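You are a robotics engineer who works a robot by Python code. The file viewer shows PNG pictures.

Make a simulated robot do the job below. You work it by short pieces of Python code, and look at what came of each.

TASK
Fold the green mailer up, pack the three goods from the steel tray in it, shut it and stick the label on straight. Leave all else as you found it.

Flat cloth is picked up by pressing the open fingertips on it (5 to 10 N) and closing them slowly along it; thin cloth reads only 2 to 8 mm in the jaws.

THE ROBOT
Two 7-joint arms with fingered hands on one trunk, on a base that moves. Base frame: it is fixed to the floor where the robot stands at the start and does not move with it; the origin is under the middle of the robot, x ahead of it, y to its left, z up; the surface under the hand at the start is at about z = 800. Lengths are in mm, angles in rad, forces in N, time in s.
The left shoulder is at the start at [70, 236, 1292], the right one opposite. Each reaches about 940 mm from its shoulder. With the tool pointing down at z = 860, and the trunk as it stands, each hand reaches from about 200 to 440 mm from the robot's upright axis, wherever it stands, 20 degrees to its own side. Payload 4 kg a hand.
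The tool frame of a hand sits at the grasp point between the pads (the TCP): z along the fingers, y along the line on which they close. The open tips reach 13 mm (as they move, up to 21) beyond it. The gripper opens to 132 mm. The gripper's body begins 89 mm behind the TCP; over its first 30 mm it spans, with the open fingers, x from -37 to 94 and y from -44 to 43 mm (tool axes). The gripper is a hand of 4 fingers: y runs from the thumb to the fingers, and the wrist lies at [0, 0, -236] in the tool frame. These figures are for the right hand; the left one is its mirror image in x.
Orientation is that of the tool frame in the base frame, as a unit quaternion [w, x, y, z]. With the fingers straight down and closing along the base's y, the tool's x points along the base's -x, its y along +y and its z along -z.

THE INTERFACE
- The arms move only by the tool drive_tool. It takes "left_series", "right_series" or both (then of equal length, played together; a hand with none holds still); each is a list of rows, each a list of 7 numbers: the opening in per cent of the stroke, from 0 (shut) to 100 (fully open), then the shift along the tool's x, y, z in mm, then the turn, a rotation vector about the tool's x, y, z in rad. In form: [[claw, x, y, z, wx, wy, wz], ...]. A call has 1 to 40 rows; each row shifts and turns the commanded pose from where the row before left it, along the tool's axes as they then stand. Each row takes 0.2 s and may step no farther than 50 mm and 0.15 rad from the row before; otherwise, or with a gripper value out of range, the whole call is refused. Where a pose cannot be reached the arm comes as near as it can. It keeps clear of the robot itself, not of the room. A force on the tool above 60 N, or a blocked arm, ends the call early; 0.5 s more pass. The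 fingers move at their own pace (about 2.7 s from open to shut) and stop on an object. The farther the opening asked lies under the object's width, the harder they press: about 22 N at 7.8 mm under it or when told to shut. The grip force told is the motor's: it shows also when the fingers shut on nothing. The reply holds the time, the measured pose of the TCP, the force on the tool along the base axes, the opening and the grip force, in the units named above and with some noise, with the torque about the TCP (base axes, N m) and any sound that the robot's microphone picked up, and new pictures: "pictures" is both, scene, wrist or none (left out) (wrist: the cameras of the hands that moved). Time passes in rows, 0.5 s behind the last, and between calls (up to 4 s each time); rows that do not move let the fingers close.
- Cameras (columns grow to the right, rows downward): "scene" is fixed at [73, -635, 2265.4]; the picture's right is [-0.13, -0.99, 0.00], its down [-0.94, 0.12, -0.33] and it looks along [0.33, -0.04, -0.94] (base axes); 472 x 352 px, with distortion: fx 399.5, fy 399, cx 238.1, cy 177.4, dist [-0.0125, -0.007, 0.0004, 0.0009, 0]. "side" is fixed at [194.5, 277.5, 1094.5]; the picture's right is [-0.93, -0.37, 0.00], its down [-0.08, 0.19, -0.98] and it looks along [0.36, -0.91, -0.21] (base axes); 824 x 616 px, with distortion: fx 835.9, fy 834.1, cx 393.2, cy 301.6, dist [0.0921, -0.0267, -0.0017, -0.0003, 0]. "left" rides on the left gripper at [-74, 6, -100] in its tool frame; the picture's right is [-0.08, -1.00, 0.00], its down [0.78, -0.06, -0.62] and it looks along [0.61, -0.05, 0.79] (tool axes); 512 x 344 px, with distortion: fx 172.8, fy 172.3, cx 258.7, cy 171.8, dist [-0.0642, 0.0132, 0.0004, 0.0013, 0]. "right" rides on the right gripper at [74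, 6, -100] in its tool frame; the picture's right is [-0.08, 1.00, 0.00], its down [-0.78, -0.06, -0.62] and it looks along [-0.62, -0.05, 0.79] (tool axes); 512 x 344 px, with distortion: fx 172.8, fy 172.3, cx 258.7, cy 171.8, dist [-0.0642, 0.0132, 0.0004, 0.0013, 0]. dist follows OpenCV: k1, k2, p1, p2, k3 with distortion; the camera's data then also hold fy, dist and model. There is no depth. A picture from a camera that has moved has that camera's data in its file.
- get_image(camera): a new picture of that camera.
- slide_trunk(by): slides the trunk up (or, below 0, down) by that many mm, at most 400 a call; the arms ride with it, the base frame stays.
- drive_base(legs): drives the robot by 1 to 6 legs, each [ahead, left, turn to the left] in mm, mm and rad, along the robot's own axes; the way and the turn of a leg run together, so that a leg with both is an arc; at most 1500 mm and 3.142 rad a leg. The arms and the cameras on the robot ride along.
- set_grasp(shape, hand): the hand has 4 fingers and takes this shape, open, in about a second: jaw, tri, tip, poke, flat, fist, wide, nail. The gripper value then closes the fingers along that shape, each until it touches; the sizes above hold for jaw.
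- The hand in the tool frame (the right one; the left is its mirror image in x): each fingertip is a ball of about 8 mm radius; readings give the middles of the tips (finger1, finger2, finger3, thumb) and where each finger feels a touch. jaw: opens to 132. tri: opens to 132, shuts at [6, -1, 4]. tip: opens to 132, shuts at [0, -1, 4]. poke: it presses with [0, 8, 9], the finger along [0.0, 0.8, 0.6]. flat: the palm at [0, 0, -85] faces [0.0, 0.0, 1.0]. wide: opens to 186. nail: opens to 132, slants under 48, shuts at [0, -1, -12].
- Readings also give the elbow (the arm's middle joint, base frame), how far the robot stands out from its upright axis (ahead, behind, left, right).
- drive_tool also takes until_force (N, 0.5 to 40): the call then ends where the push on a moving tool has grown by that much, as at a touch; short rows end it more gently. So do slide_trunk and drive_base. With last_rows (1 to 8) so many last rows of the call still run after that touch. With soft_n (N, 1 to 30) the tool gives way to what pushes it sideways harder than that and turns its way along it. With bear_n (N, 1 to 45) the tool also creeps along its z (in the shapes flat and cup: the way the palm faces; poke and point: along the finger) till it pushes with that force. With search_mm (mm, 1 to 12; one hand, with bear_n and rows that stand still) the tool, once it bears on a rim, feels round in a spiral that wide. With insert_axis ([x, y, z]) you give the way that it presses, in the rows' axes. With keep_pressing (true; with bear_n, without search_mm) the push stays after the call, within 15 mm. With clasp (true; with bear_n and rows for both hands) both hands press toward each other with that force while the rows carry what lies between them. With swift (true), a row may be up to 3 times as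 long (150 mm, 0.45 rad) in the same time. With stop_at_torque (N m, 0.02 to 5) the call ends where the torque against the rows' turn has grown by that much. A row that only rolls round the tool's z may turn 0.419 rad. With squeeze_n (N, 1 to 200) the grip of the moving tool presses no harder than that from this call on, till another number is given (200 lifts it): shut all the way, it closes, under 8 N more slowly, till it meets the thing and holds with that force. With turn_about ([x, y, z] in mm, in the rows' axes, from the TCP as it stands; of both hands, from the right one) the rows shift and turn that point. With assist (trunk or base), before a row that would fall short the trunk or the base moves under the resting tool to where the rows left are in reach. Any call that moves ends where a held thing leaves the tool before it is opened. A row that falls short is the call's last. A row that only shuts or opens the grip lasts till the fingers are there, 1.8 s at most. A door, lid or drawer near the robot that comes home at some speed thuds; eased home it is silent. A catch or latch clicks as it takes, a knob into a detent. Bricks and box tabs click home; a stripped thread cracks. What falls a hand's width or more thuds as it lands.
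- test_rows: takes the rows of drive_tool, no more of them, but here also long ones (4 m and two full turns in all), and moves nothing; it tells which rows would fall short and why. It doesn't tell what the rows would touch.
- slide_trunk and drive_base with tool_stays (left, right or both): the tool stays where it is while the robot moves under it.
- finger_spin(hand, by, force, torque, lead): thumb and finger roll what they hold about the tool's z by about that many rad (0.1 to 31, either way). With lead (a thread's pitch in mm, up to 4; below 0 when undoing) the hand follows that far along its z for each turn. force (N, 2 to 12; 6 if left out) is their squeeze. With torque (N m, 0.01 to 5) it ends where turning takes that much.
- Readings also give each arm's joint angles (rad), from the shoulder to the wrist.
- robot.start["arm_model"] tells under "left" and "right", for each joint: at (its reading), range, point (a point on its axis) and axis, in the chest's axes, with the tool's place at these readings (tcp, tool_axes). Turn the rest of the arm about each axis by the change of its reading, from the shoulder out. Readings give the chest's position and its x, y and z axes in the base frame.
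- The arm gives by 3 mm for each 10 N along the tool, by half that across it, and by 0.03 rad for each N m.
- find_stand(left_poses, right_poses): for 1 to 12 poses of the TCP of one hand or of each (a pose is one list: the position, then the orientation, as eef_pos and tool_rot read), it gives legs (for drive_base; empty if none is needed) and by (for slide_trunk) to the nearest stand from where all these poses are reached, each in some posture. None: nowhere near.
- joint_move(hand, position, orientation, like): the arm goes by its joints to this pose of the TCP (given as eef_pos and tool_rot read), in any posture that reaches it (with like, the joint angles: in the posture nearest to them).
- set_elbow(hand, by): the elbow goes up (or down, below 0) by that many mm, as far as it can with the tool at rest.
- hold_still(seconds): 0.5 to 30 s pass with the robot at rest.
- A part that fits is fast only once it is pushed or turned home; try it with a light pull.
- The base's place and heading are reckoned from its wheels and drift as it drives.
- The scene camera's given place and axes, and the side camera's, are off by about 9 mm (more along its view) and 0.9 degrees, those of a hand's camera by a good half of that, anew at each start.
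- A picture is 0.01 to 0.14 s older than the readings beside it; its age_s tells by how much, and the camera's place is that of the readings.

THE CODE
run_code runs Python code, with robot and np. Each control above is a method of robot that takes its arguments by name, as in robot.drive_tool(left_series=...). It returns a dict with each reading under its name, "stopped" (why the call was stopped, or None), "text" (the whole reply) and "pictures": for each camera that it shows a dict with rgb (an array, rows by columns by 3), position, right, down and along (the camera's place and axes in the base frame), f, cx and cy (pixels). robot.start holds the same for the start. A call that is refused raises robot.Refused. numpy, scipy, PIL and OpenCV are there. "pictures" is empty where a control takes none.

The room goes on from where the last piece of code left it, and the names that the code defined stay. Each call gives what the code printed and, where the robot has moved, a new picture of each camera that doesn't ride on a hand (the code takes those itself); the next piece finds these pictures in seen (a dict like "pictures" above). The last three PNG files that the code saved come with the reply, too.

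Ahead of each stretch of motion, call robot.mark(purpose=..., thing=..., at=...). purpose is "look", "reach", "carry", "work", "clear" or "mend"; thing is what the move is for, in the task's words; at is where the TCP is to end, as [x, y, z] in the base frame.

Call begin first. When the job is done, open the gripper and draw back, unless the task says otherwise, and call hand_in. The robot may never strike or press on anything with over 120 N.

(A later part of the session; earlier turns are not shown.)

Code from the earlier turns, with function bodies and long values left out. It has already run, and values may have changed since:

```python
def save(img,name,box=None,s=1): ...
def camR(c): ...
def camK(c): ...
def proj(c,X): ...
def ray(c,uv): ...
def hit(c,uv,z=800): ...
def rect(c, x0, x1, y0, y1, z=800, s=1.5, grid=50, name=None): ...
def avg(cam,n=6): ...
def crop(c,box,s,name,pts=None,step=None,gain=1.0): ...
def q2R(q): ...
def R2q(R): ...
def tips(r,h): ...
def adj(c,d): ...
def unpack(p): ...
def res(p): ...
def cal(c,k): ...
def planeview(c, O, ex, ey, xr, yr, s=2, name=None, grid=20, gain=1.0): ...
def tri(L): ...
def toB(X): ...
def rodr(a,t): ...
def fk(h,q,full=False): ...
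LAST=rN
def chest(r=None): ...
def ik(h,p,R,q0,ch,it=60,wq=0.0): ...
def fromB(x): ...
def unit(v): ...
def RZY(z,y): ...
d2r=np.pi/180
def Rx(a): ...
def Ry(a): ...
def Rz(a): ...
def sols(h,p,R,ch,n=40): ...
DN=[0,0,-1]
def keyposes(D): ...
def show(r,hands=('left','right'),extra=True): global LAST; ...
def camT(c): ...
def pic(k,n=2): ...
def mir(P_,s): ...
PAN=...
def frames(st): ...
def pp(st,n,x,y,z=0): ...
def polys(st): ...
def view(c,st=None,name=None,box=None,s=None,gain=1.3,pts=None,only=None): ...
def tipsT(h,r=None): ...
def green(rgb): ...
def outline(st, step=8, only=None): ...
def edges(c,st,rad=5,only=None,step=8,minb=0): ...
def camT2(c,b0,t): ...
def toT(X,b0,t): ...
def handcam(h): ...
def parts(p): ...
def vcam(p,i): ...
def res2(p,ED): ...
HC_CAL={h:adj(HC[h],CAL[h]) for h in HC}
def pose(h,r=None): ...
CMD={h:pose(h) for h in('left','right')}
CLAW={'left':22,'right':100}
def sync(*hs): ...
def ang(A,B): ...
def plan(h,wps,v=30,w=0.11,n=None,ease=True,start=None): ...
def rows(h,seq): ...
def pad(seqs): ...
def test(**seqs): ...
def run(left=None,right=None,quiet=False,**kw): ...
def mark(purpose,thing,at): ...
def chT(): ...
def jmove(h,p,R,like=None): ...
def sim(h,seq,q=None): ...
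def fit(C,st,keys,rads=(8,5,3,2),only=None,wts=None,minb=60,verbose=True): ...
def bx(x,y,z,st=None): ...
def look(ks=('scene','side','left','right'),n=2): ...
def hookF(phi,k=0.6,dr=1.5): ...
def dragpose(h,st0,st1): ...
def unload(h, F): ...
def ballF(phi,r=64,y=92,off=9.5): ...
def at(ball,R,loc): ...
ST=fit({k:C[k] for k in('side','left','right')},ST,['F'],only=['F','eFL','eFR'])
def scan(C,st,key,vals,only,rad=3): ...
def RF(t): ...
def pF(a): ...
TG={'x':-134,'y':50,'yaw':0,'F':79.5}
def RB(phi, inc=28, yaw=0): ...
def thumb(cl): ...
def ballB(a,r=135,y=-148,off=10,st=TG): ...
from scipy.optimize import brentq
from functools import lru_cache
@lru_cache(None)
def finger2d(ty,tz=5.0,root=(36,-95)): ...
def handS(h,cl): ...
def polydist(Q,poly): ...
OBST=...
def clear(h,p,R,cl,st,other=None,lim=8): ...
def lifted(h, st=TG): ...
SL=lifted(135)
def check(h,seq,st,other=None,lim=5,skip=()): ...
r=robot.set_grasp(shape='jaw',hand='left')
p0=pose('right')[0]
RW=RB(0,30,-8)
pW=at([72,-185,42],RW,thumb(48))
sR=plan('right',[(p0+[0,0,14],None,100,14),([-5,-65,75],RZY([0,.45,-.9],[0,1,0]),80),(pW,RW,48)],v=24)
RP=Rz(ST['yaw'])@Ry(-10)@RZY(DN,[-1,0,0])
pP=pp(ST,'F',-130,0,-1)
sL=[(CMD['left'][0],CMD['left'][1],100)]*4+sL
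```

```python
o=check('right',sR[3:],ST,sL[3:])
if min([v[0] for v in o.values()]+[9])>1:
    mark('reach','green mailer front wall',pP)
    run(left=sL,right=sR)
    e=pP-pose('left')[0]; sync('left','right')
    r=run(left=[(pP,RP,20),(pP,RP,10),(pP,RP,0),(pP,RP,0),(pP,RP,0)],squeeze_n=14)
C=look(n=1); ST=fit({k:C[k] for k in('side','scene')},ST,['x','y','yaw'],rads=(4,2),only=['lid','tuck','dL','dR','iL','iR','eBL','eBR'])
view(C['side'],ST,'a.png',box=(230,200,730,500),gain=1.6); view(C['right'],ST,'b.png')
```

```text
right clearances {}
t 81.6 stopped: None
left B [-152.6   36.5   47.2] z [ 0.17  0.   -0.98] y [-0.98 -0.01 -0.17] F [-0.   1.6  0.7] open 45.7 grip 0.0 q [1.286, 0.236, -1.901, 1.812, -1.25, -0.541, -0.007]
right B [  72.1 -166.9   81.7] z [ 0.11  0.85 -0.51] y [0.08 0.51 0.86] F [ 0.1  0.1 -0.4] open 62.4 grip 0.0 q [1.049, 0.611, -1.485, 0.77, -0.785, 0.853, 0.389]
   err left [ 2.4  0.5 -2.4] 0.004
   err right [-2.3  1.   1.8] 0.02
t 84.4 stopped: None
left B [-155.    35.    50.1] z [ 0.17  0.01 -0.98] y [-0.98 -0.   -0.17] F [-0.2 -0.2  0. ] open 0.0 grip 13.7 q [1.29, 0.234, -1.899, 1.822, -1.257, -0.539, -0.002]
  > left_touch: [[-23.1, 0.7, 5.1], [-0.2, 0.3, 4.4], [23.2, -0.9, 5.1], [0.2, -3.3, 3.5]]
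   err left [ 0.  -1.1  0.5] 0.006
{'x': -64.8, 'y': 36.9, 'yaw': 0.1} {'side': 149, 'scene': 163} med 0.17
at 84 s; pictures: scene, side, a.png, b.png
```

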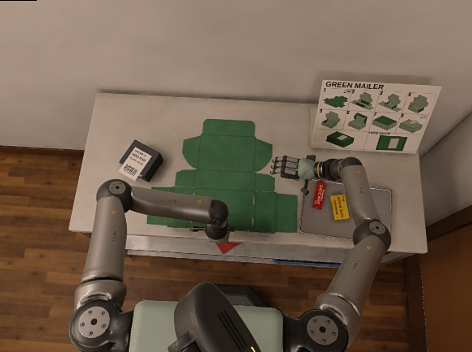

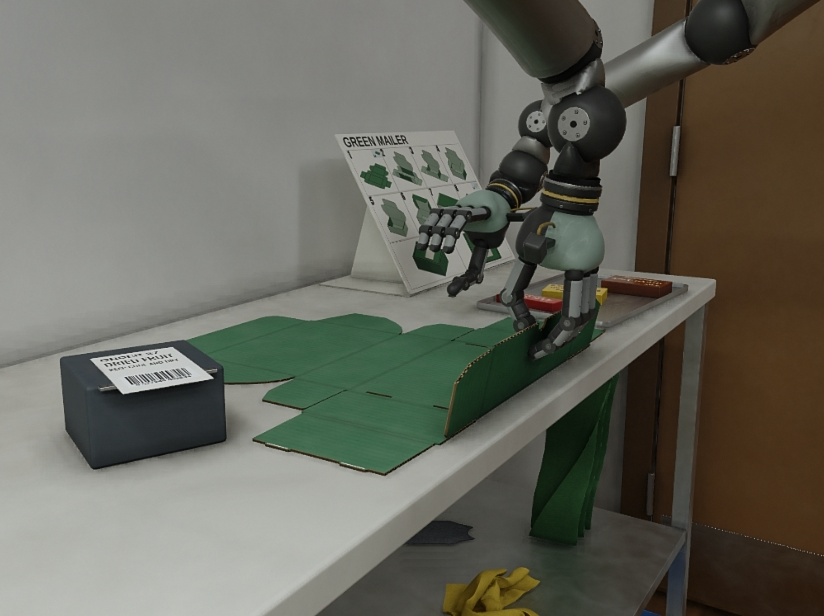

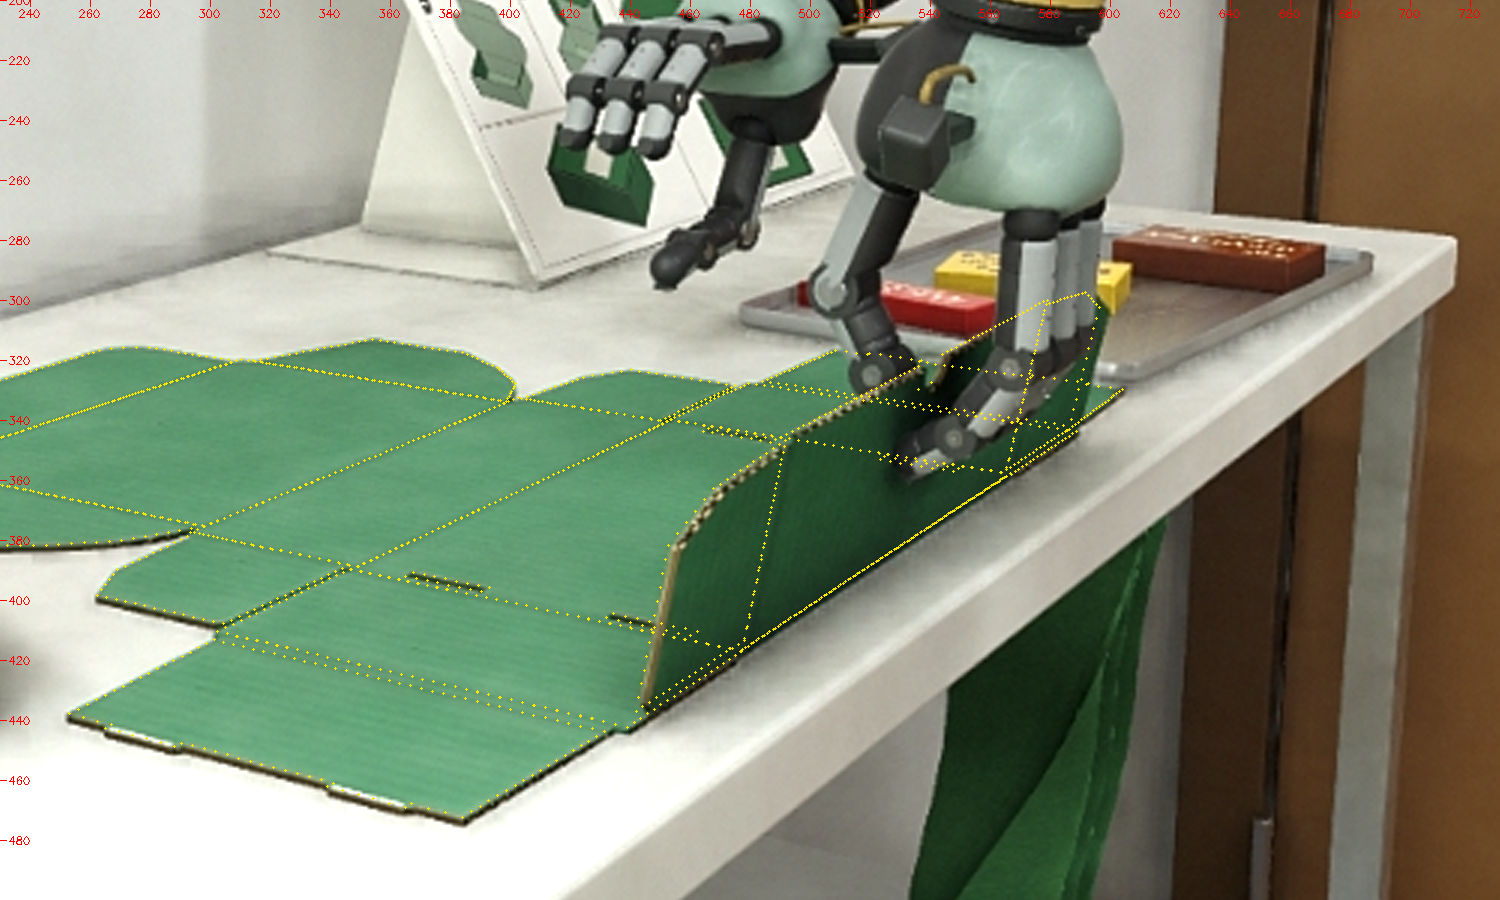

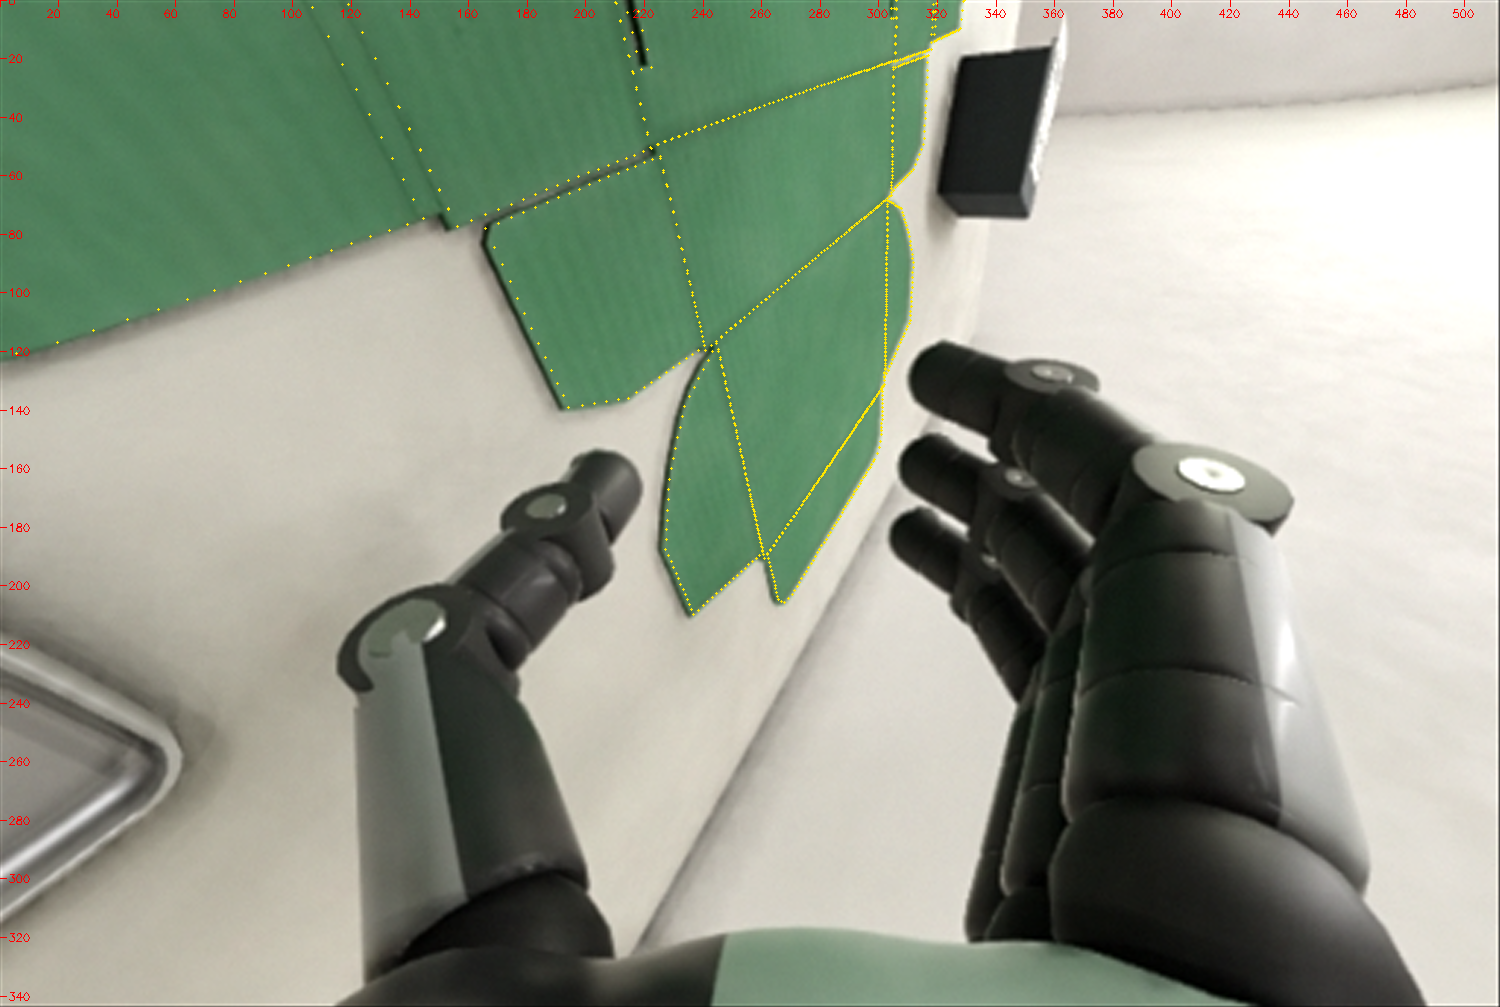

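```python
hc=HC_CAL['right']
for n,uv,xt in (('PIP',(413,161),33),('DIP',(358.4,128),32),('tPIP',(138,213.3),11),('tDIP',(186,172.4),10)):
    d=ray(hc,uv)[0]; o=hc['position']; print(n,o+d*(xt-o[0])/d[0])
print(LAST['right_fingertips'])
def rel(h,st,n='base'):
    R,t=frames(st)[n]; p_,R_=CMD[h]; return R.T@(p_-t),R.T@R_
def ride(g,st,n='base'):
    R,t=frames(st)[n]; return R@g[0]+t,R@g[1]
gL=rel('left',ST)
def mix(a,b,f): return {k:a.get(k,0)*(1-f)+b.get(k,0)*f for k in set(a)|set(b)}
sts=[lifted(125*g,mix(ST,TG,f)) for f,g in((.4,.2),(.8,.6),(1,1))]
sL=plan('left',[ride(gL,s) for s in sts],v=14)
check('right',[(CMD['right'][0],CMD['right'][1],48)]*4,[ST]+sts); test(left=sL)
mark('carry','green mailer',sL[-1][0]); r=run(left=sL)
C=look(n=2); SL=fit({k:C[k] for k in('side','scene','right')},sts[-1],['x','y','yaw','z','pitch','B','lid'],rads=(10,6,4,2),only=['lid','tuck','dL','dR','iL','iR','oL','oR','eBL','eBR'])
view(C['side'],SL,'a.png',box=(230,150,824,500),gain=1.6); view(C['right'],SL,'b.png')
```

```text
PIP [ 33.    56.39 -46.26]
DIP [ 32.    51.1  -13.97]
tPIP [ 11.   -59.4  -46.12]
tDIP [ 10.   -46.54 -14.34]
[[23.4, 39.1, 5.1], [-0.6, 39.0, 4.8], [-22.6, 38.5, 4.4], [-0.1, -41.0, 3.3]]
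right clearances {}
13 rows: every row is in reach
t 87.5 stopped: None
left B [-211.7   48.5  175. ] z [-0.1   0.   -0.99] y [-0.99 -0.    0.1 ] F [ 0.4 -0.2 -1.4] open 0.0 grip 14.2 q [1.67, 0.272, -1.918, 2.073, -1.225, 0.03, 0.194]
  > left_touch: [[-22.5, -0.4, 5.3], [-0.2, 0.6, 4.2], [23.5, 0.0, 5.2], [0.5, -2.9, 3.4]]
   err left [-1.5 -0.8 -0.9] 0.002
{'x': -136.0, 'y': 48.9, 'yaw': 0.0, 'z': 91.8, 'pitch': 23.3, 'B': 25.0, 'lid': -17.8} {'side': 134, 'scene': 158, 'right': 78} med 0.48
at 87 s; pictures: scene, side, a.png, b.png
```

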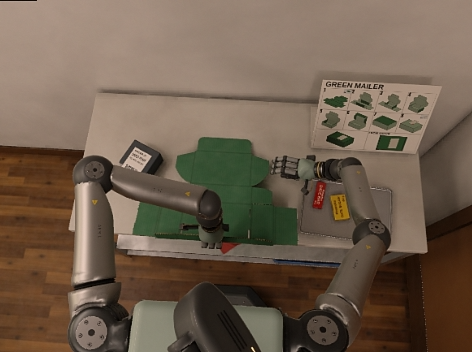

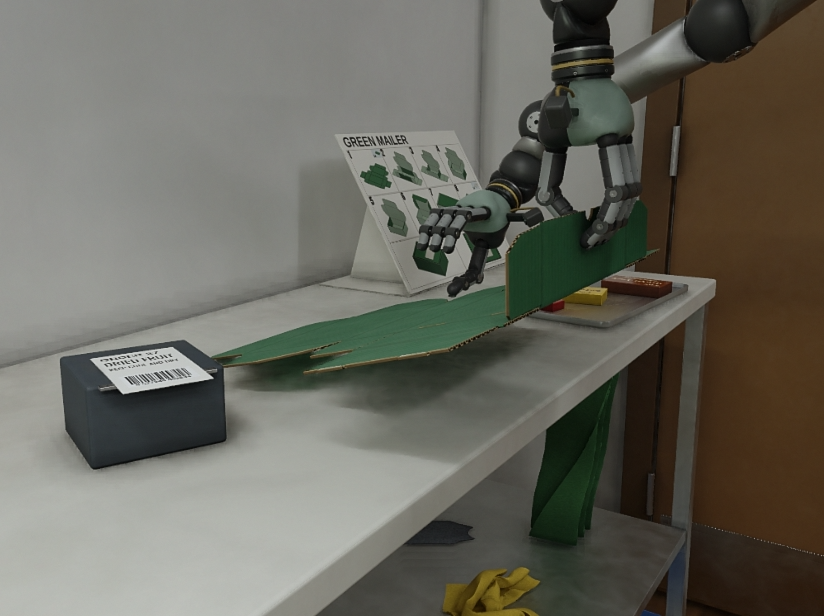

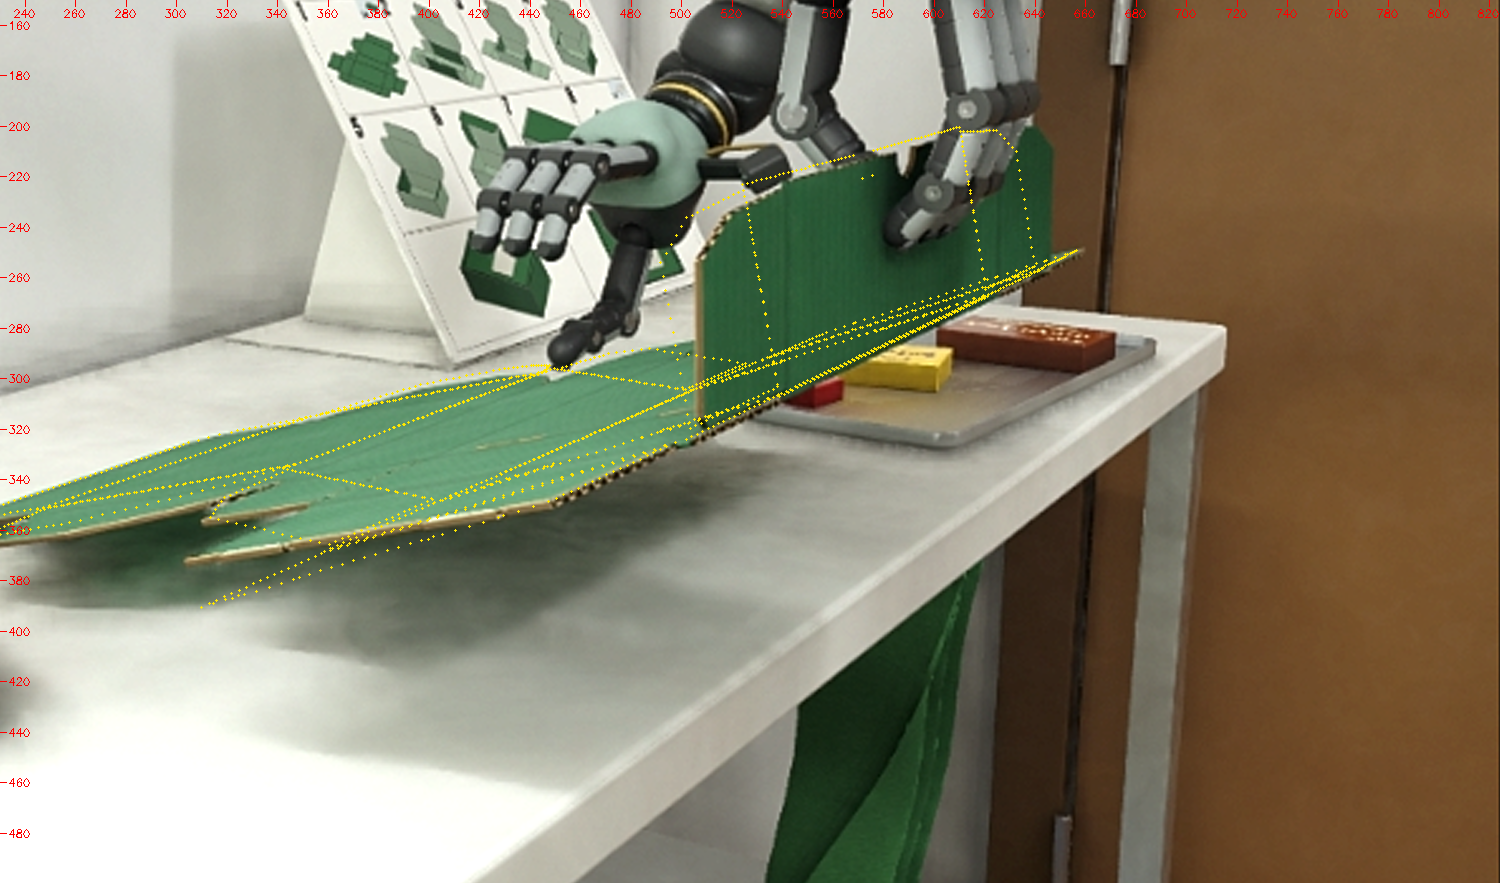

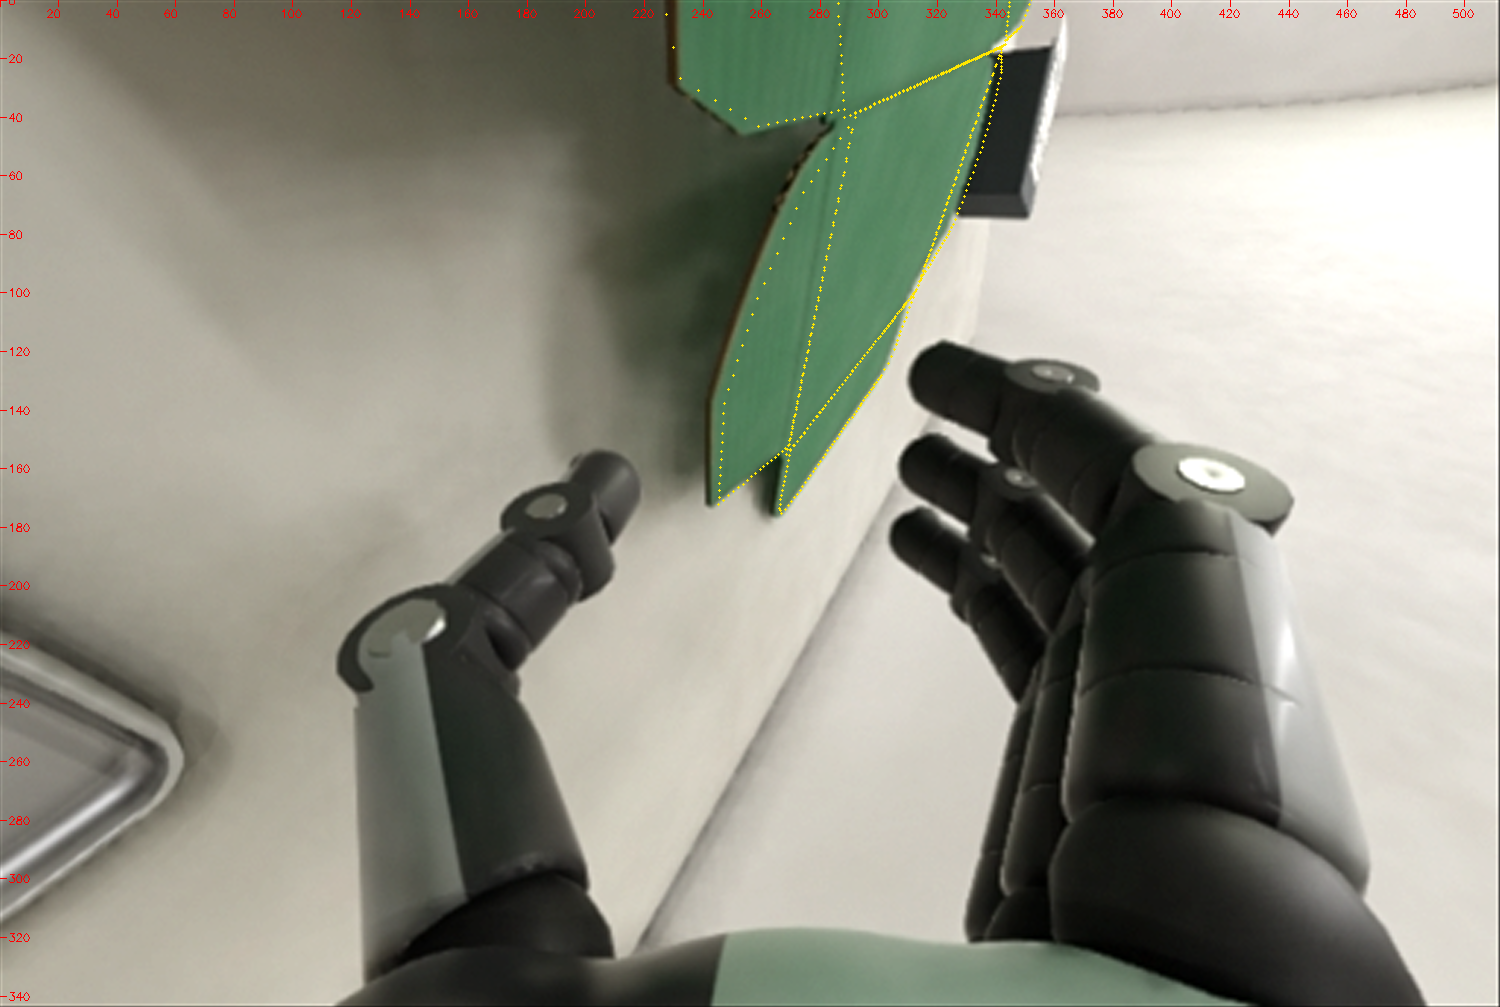

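```python
@lru_cache(None)
def thumb2d(ty,tz=4.0,root=(33,-92)):
    L=(52.8,33.5,20.0); d=np.array([ty-root[0],tz-root[1]])
    def chain(f):
        a=np.array([0,-f,-1.05*f]); return np.cumsum([[L[i]*np.sin(a[i]),L[i]*np.cos(a[i])] for i in range(3)],0)
    f=0 if np.linalg.norm(d)>=106.2 else brentq(lambda f:np.linalg.norm(chain(f)[-1])-np.linalg.norm(d),0,2)
    c=chain(f); t=np.arctan2(d[0],d[1])-np.arctan2(c[-1,0],c[-1,1]); Rm=np.array([[np.cos(t),np.sin(t)],[-np.sin(t),np.cos(t)]])
    return np.r_[[root],c@Rm.T+root]
print(thumb2d(41.).ravel(),thumb2d(75.5).ravel(),thumb2d(10.).ravel())
def handS(h,cl):
    S_=[]; sx=1 if h=='right' else -1; cl=round(cl)
    for nm,x,sg,ty,tz,r0 in(('f1',23*sx,1,8+.66*cl,5.,8),('f2',0,1,8+.66*cl,5.,8),('f3',-23*sx,1,8+.66*cl,5.,8),('th',0,-1,10+.655*cl,4.,9)):
        J=finger2d(float(ty),tz) if sg>0 else thumb2d(float(ty),tz)
        S_.append((nm+'tip',(x,sg*J[3,0],J[3,1]),r0))
        for i,n in((2,3),(1,4),(0,5)):
            for t in np.arange(n)/n: q=J[i]+(J[i+1]-J[i])*t; S_.append((nm+'dmp'[2-i],(x,sg*q[0],q[1]),10.5 if i<2 else 9))
    for x in(-20,0,20):
        for y in(-26,0,26):
            for z in(-104,-124): S_.append(('palm',(x,y,z),19))
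    S_+=[('wrist',(0,0,-150),38),('wrist',(0,0,-180),36),('j6',(0,0,-236),48),('cam',(79*sx,6,-103),19),('cam',(52*sx,6,-105),8),('box',(-42*sx,0,-105),13),('box',(-42*sx,0,-122),13)]
    return [s[0] for s in S_],np.array([s[1] for s in S_],float),np.array([s[2] for s in S_],float)
SL=fit({k:C[k] for k in('side','scene','right')},sts[-1],['x','y','yaw','z','pitch'],rads=(4,3,2),only=['tuck','dL','dR','iL','iR','eBL','eBR'],minb=45)
print(pp(SL,'dR',212,-170),pp(SL,'tuck',379,0))
view(C['side'],SL,'a.png',box=(200,190,700,420),gain=1.6); view(C['right'],SL,'b.png',box=(100,0,420,260))
RW2=RB(0,30,-8); bIn=pp(SL,'dR',214,-140); bIn[2]=18
sR=plan('right',[(at([bIn[0],-165,24],RW2,thumb(48)),RW2,48),(at(bIn,RW2,thumb(48)),RW2,48)],v=12)
check('right',sR,SL,lim=12); test(right=sR)
```

```text
[ 33.   -92.    59.35 -46.24  48.36 -14.6   41.     4.  ] [ 33.   -92.    61.72 -47.69  70.53 -15.37  75.5    4.  ] [ 33.   -92.    40.75 -39.77  21.88 -12.09  10.     4.  ]
{'x': -134.4, 'y': 50.1, 'yaw': -0.3, 'z': 98.0, 'pitch': 15.1} {'side': 96, 'scene': 151, 'right': 67} med 0.22
[  69.51 -120.86   42.89] [231.52  48.41  -0.55]
right clearances {'thm-dR': (6.4, 10), 'thd-dR': (10.2, 8), 'thtip-table': (11.0, 10), 'thtip-dR': (11.3, 6)}
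11 rows: every row is in reach
at 87 s; pictures: scene, side, a.png, b.png
```

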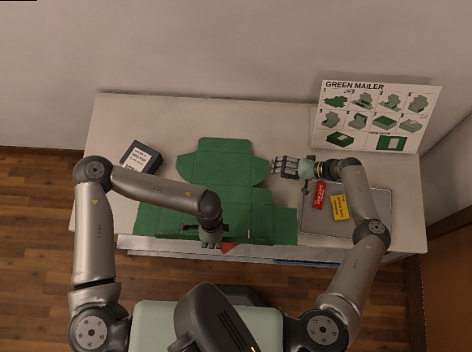

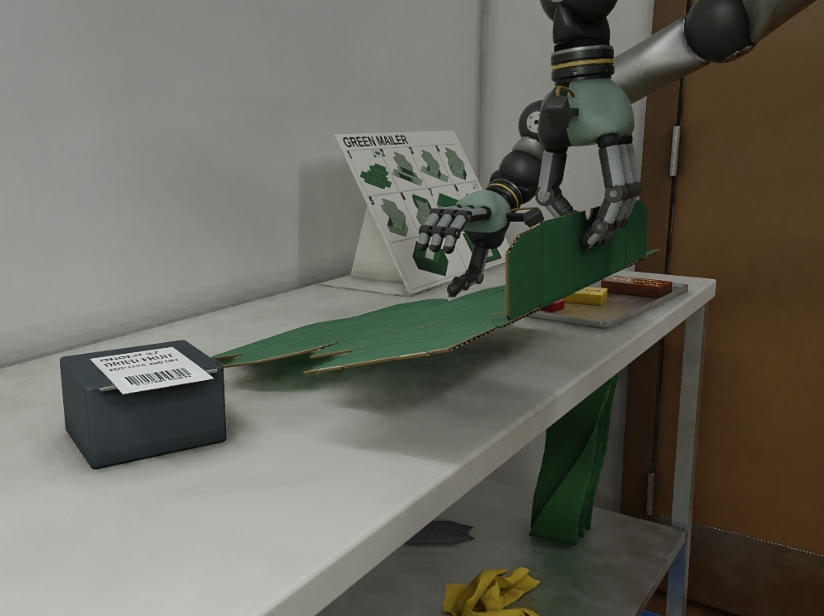

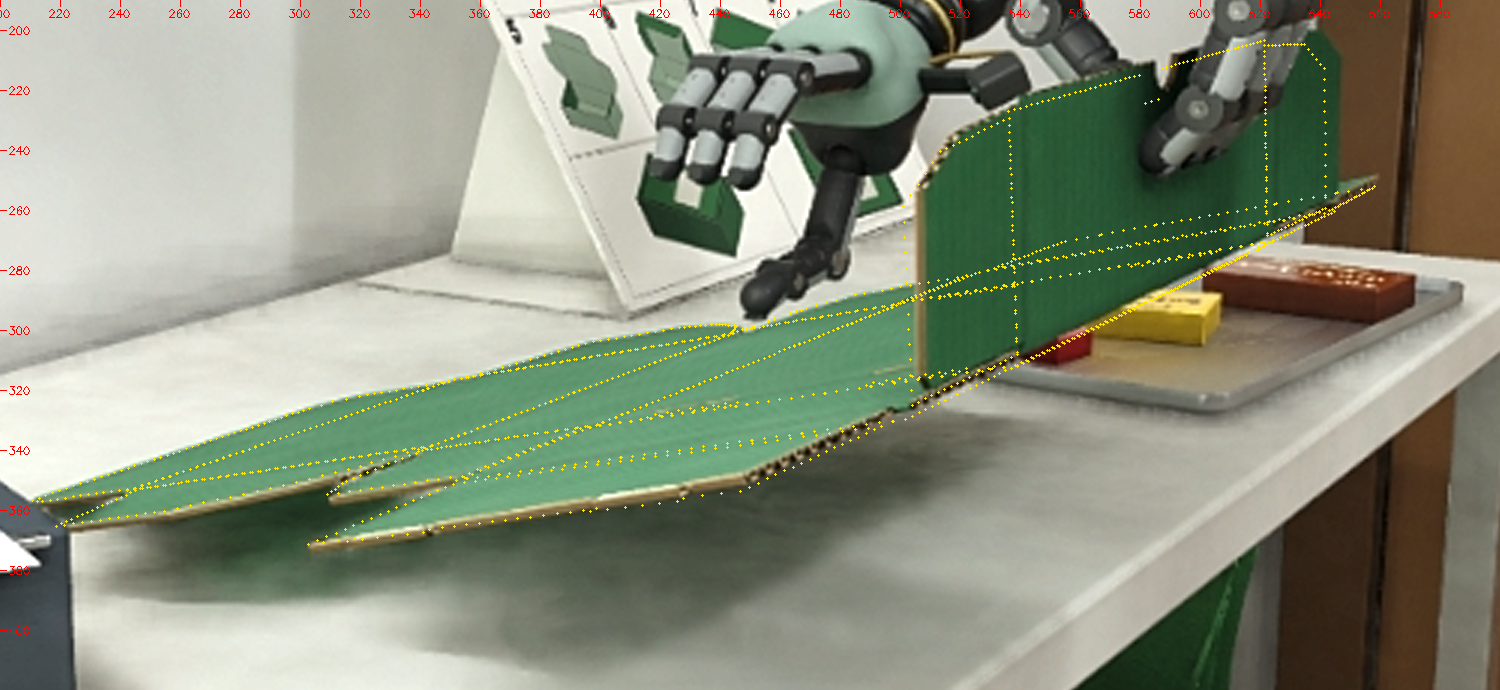

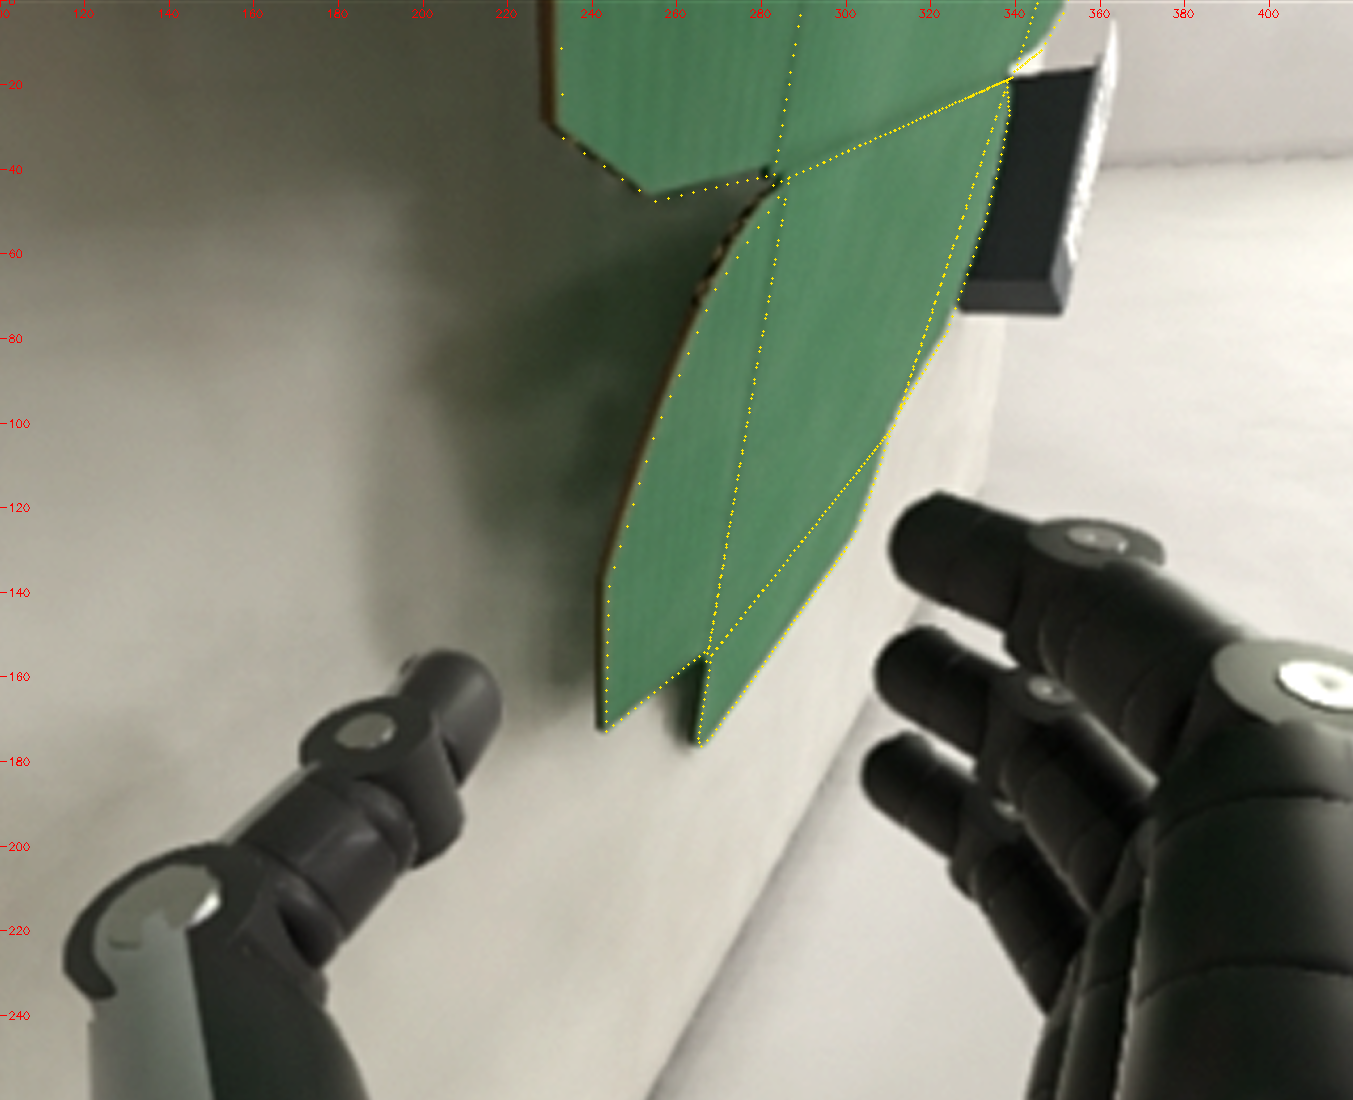

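```python
mark('reach','green mailer back wall and lid',sR[-1][0]); run(right=sR)
def propped(a,st=TG):
    s=dict(st,pitch=-a); s['z']=51*np.sin(a*d2r); return s
SP=propped(5.5); print(pp(SP,'dR',214,-165))
sL=plan('left',[ride(gL,lifted(50)),ride(gL,SP)],v=13)
test(left=sL)
mark('carry','green mailer',sL[-1][0]); r=run(left=sL+[sL[-1]]*2); show(r,('right',),False)
C=look(n=2); SP=fit({k:C[k] for k in('side','scene','right')},SP,['x','y','yaw','z','pitch','roll'],rads=(5,3,2),only=['tuck','dL','dR','iL','iR','eBL','eBR'],minb=45)
view(C['side'],SP,'a.png',box=(200,190,760,520),gain=1.6); view(C['right'],SP,'b.png')
```

```text
t 90.1 stopped: None
right B [ 77.  -72.5  54.7] z [ 0.12  0.85 -0.5 ] y [0.07 0.5  0.86] F [-0.7 -0.3  1.1] open 62.4 grip 0.0 q [0.977, 0.476, -1.421, 0.78, -0.688, 0.71, 0.454]
  > left_touch: [[-23.2, 0.3, 4.5], [-0.2, 0.0, 3.8], [23.2, -0.1, 5.1], [-0.1, -3.2, 4.7]]
   err right [ 3.   1.3 -1.2] 0.007
[  79.01 -115.     25.4 ]
13 rows: every row is in reach
t 93.2 stopped: None
left B [-230.8   49.    45.7] z [ 0.26  0.01 -0.96] y [-0.96  0.   -0.26] F [-0.  -0.2  0.1] open 0.0 grip 14.2 q [1.426, 0.058, -2.206, 2.063, -1.178, -0.67, 0.426]
  > left_touch: [[-22.8, -0.5, 5.1], [0.0, 0.5, 4.3], [22.6, 0.2, 5.2], [-0.3, -2.5, 4.3]]
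  > right_touch: [-, -, -, [1.1, -41.4, -29.0]]
   err left [-2.2 -0.4  0.1] 0.01
t 93.2 stopped: None
right B [ 76.8 -73.1  54.5] z [ 0.12  0.85 -0.5 ] y [0.07 0.5  0.86] F [-0.5 -0.4 -0.5] open 63.6 grip 0.1 q [0.977, 0.478, -1.421, 0.782, -0.688, 0.71, 0.454]
{'x': -130.8, 'y': 48.4, 'yaw': -0.3, 'z': 8.4, 'pitch': -7.6, 'roll': -0.6} {'side': 130, 'scene': 149, 'right': 58} med 0.41
at 93 s; pictures: scene, side, a.png, b.png
```

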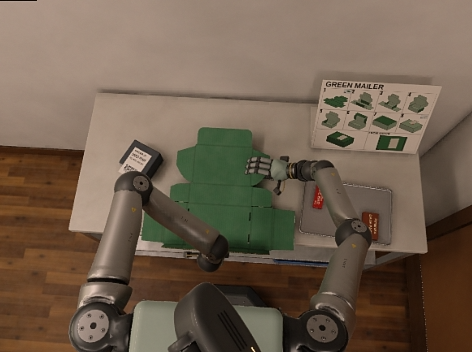

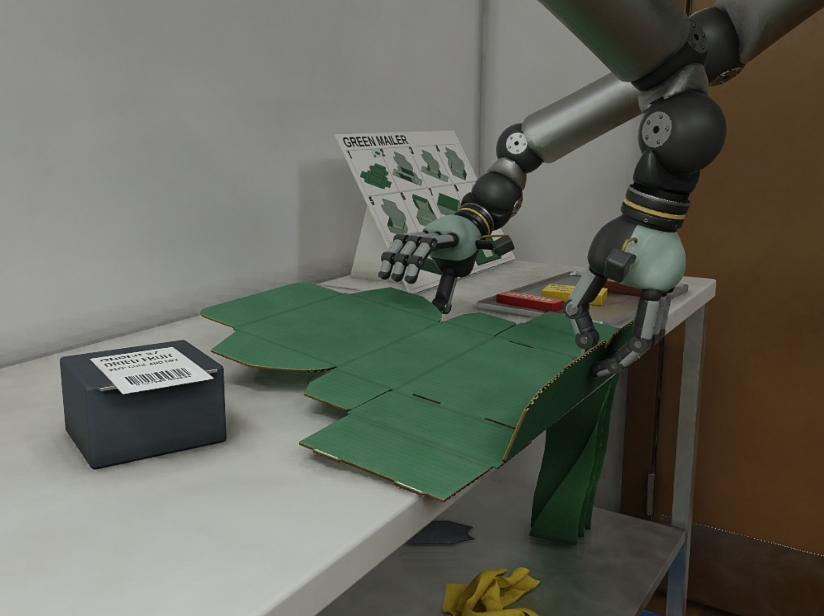

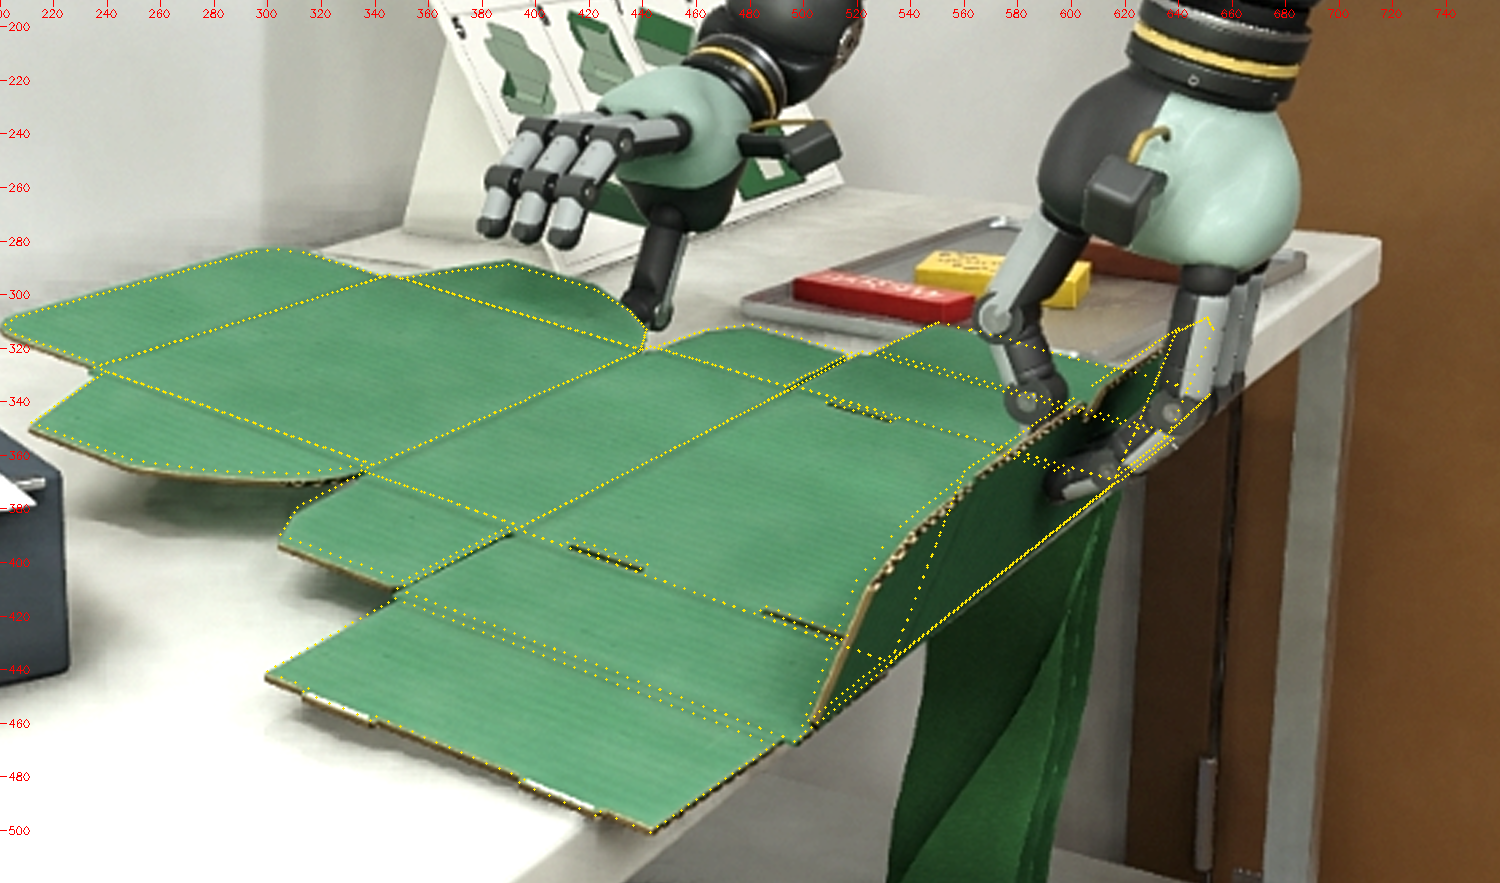

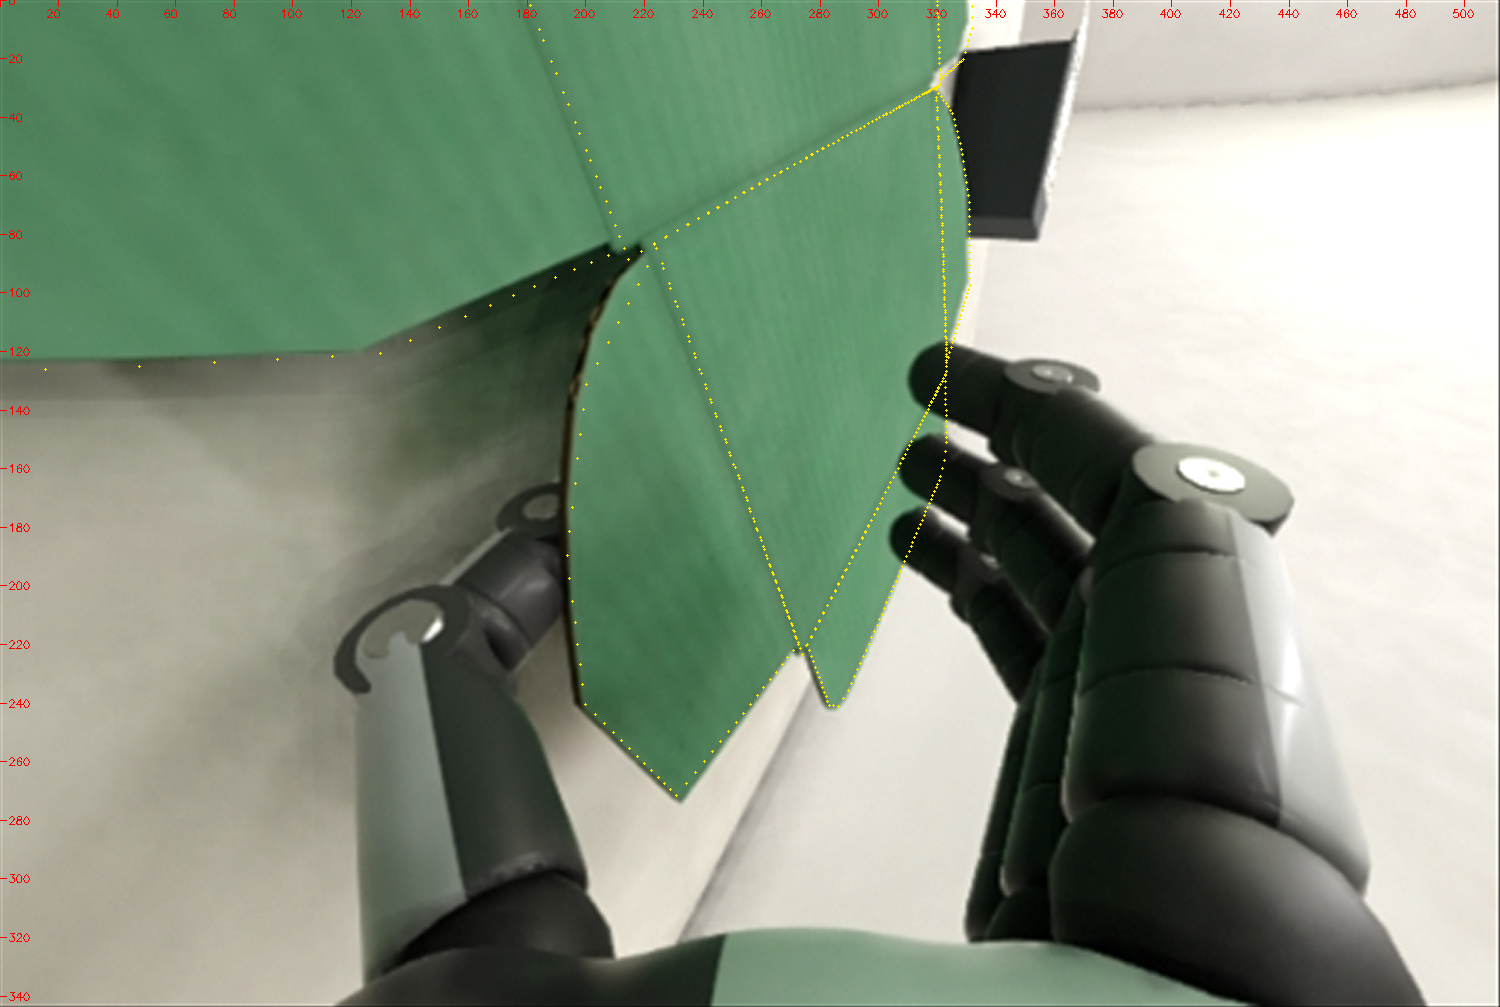

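```python
ST={'x':-131.5,'y':48.5,'yaw':-0.3,'F':79.5}
sync('left','right'); p0,R0=CMD['left']
RH=Rz(ST['yaw'])@RZY(DN,[-1,0,0])
sL=[(p0,R0,c) for c in(8,16,24)]+plan('left',[(p0-R0[:,2]*30,None,36,12),(bx(-72,-5,106),Ry(-6)@RH,48,14),(bx(-10,-14,100),RH,55,16),(bx(4,-15,34),RH,55,14)])
sL=[(a,b,max(c,8*(i+1) if i<3 else 26)) for i,(a,b,c) in enumerate(sL)]
bT=tipsT('right')[3]; R18=RB(0,19,-8)
sR=plan('right',[(at([bT[0]+2,bT[1]+4,25],R18,thumb(48)),R18,48)],n=8)
check('left',sL[4:],SP,lim=6); check('right',sR,SP,lim=6); ok=test(left=sL,right=sR)
if ok:
    mark('reach','green mailer floor',bx(4,-15,13))
    run(left=sL,right=sR,squeeze_n=200); sync('left')
    r=run(left=[(CMD['left'][0],CMD['left'][1],55)]*10,bear_n=24,keep_pressing=True); show(r,('right',),False)
    C=look(n=2); ST=fit({k:C[k] for k in('side','scene')},dict(ST,B=15),['x','y','yaw','B'],rads=(8,5,3,2),only=['tuck','dL','dR','iL','iR','eBL','eBR'],minb=45)
    view(C['side'],ST,'a.png',box=(200,190,760,520),gain=1.6); view(C['right'],ST,'b.png')
```

```text
left clearances {'thtip-base': (5.8, 18)}
right clearances {'thm-dR': (0.2, 7), 'thtip-dR': (1.2, 7), 'thd-dR': (1.4, 7)}
23 rows: every row is in reach
t 98.8 stopped: None
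left B [-126.4   34.1   35.1] z [ 0. -0. -1.] y [-1.  0. -0.] F [0.1 0.3 0.5] open 71.6 grip 0.1 q [1.449, 0.154, -2.089, 1.625, -1.035, -0.154, -0.12]
right B [ 75.1 -78.3  66.4] z [ 0.12  0.94 -0.33] y [0.04 0.33 0.94] F [-0.3  0.7  0.1] open 63.0 grip 0.0 q [0.946, 0.431, -1.431, 0.618, -0.62, 0.988, 0.414]
  > right_touch: [-, -, -, [2.2, -37.4, -19.7]]
   err left [1.2 0.6 1.1] 0.006
   err right [-1.6 -1.   0.9] 0.009
t 101.3 stopped: None
left B [-123.9   33.2   12. ] z [-0.01 -0.   -1.  ] y [-1.    0.    0.01] F [ 0.3  0.6 12.6] open 72.6 grip 0.0 q [1.403, 0.134, -2.105, 1.548, -1.007, -0.148, -0.166]
  > left_still pressing with: 24
  > left_touch: [[-23.9, 45.8, 14.5], [-0.5, 45.6, 14.0], [21.9, 46.4, 14.1], [-1.4, -52.5, 13.5]]
  > right_touch: [-, -, -, [2.5, -37.4, -18.6]]
   err left [  2.5  -0.9 -23.1] 0.008
t 101.3 stopped: None
right B [ 73.6 -77.7  66.1] z [ 0.12  0.94 -0.33] y [0.04 0.32 0.94] F [-0.4  0.1 -2.4] open 63.4 grip 0.0 q [0.946, 0.426, -1.436, 0.607, -0.616, 0.993, 0.415]
{'x': -129.0, 'y': 47.9, 'yaw': -0.1, 'B': 16.3} {'side': 135, 'scene': 147} med 0.37
at 101 s; pictures: scene, side, a.png, b.png
```

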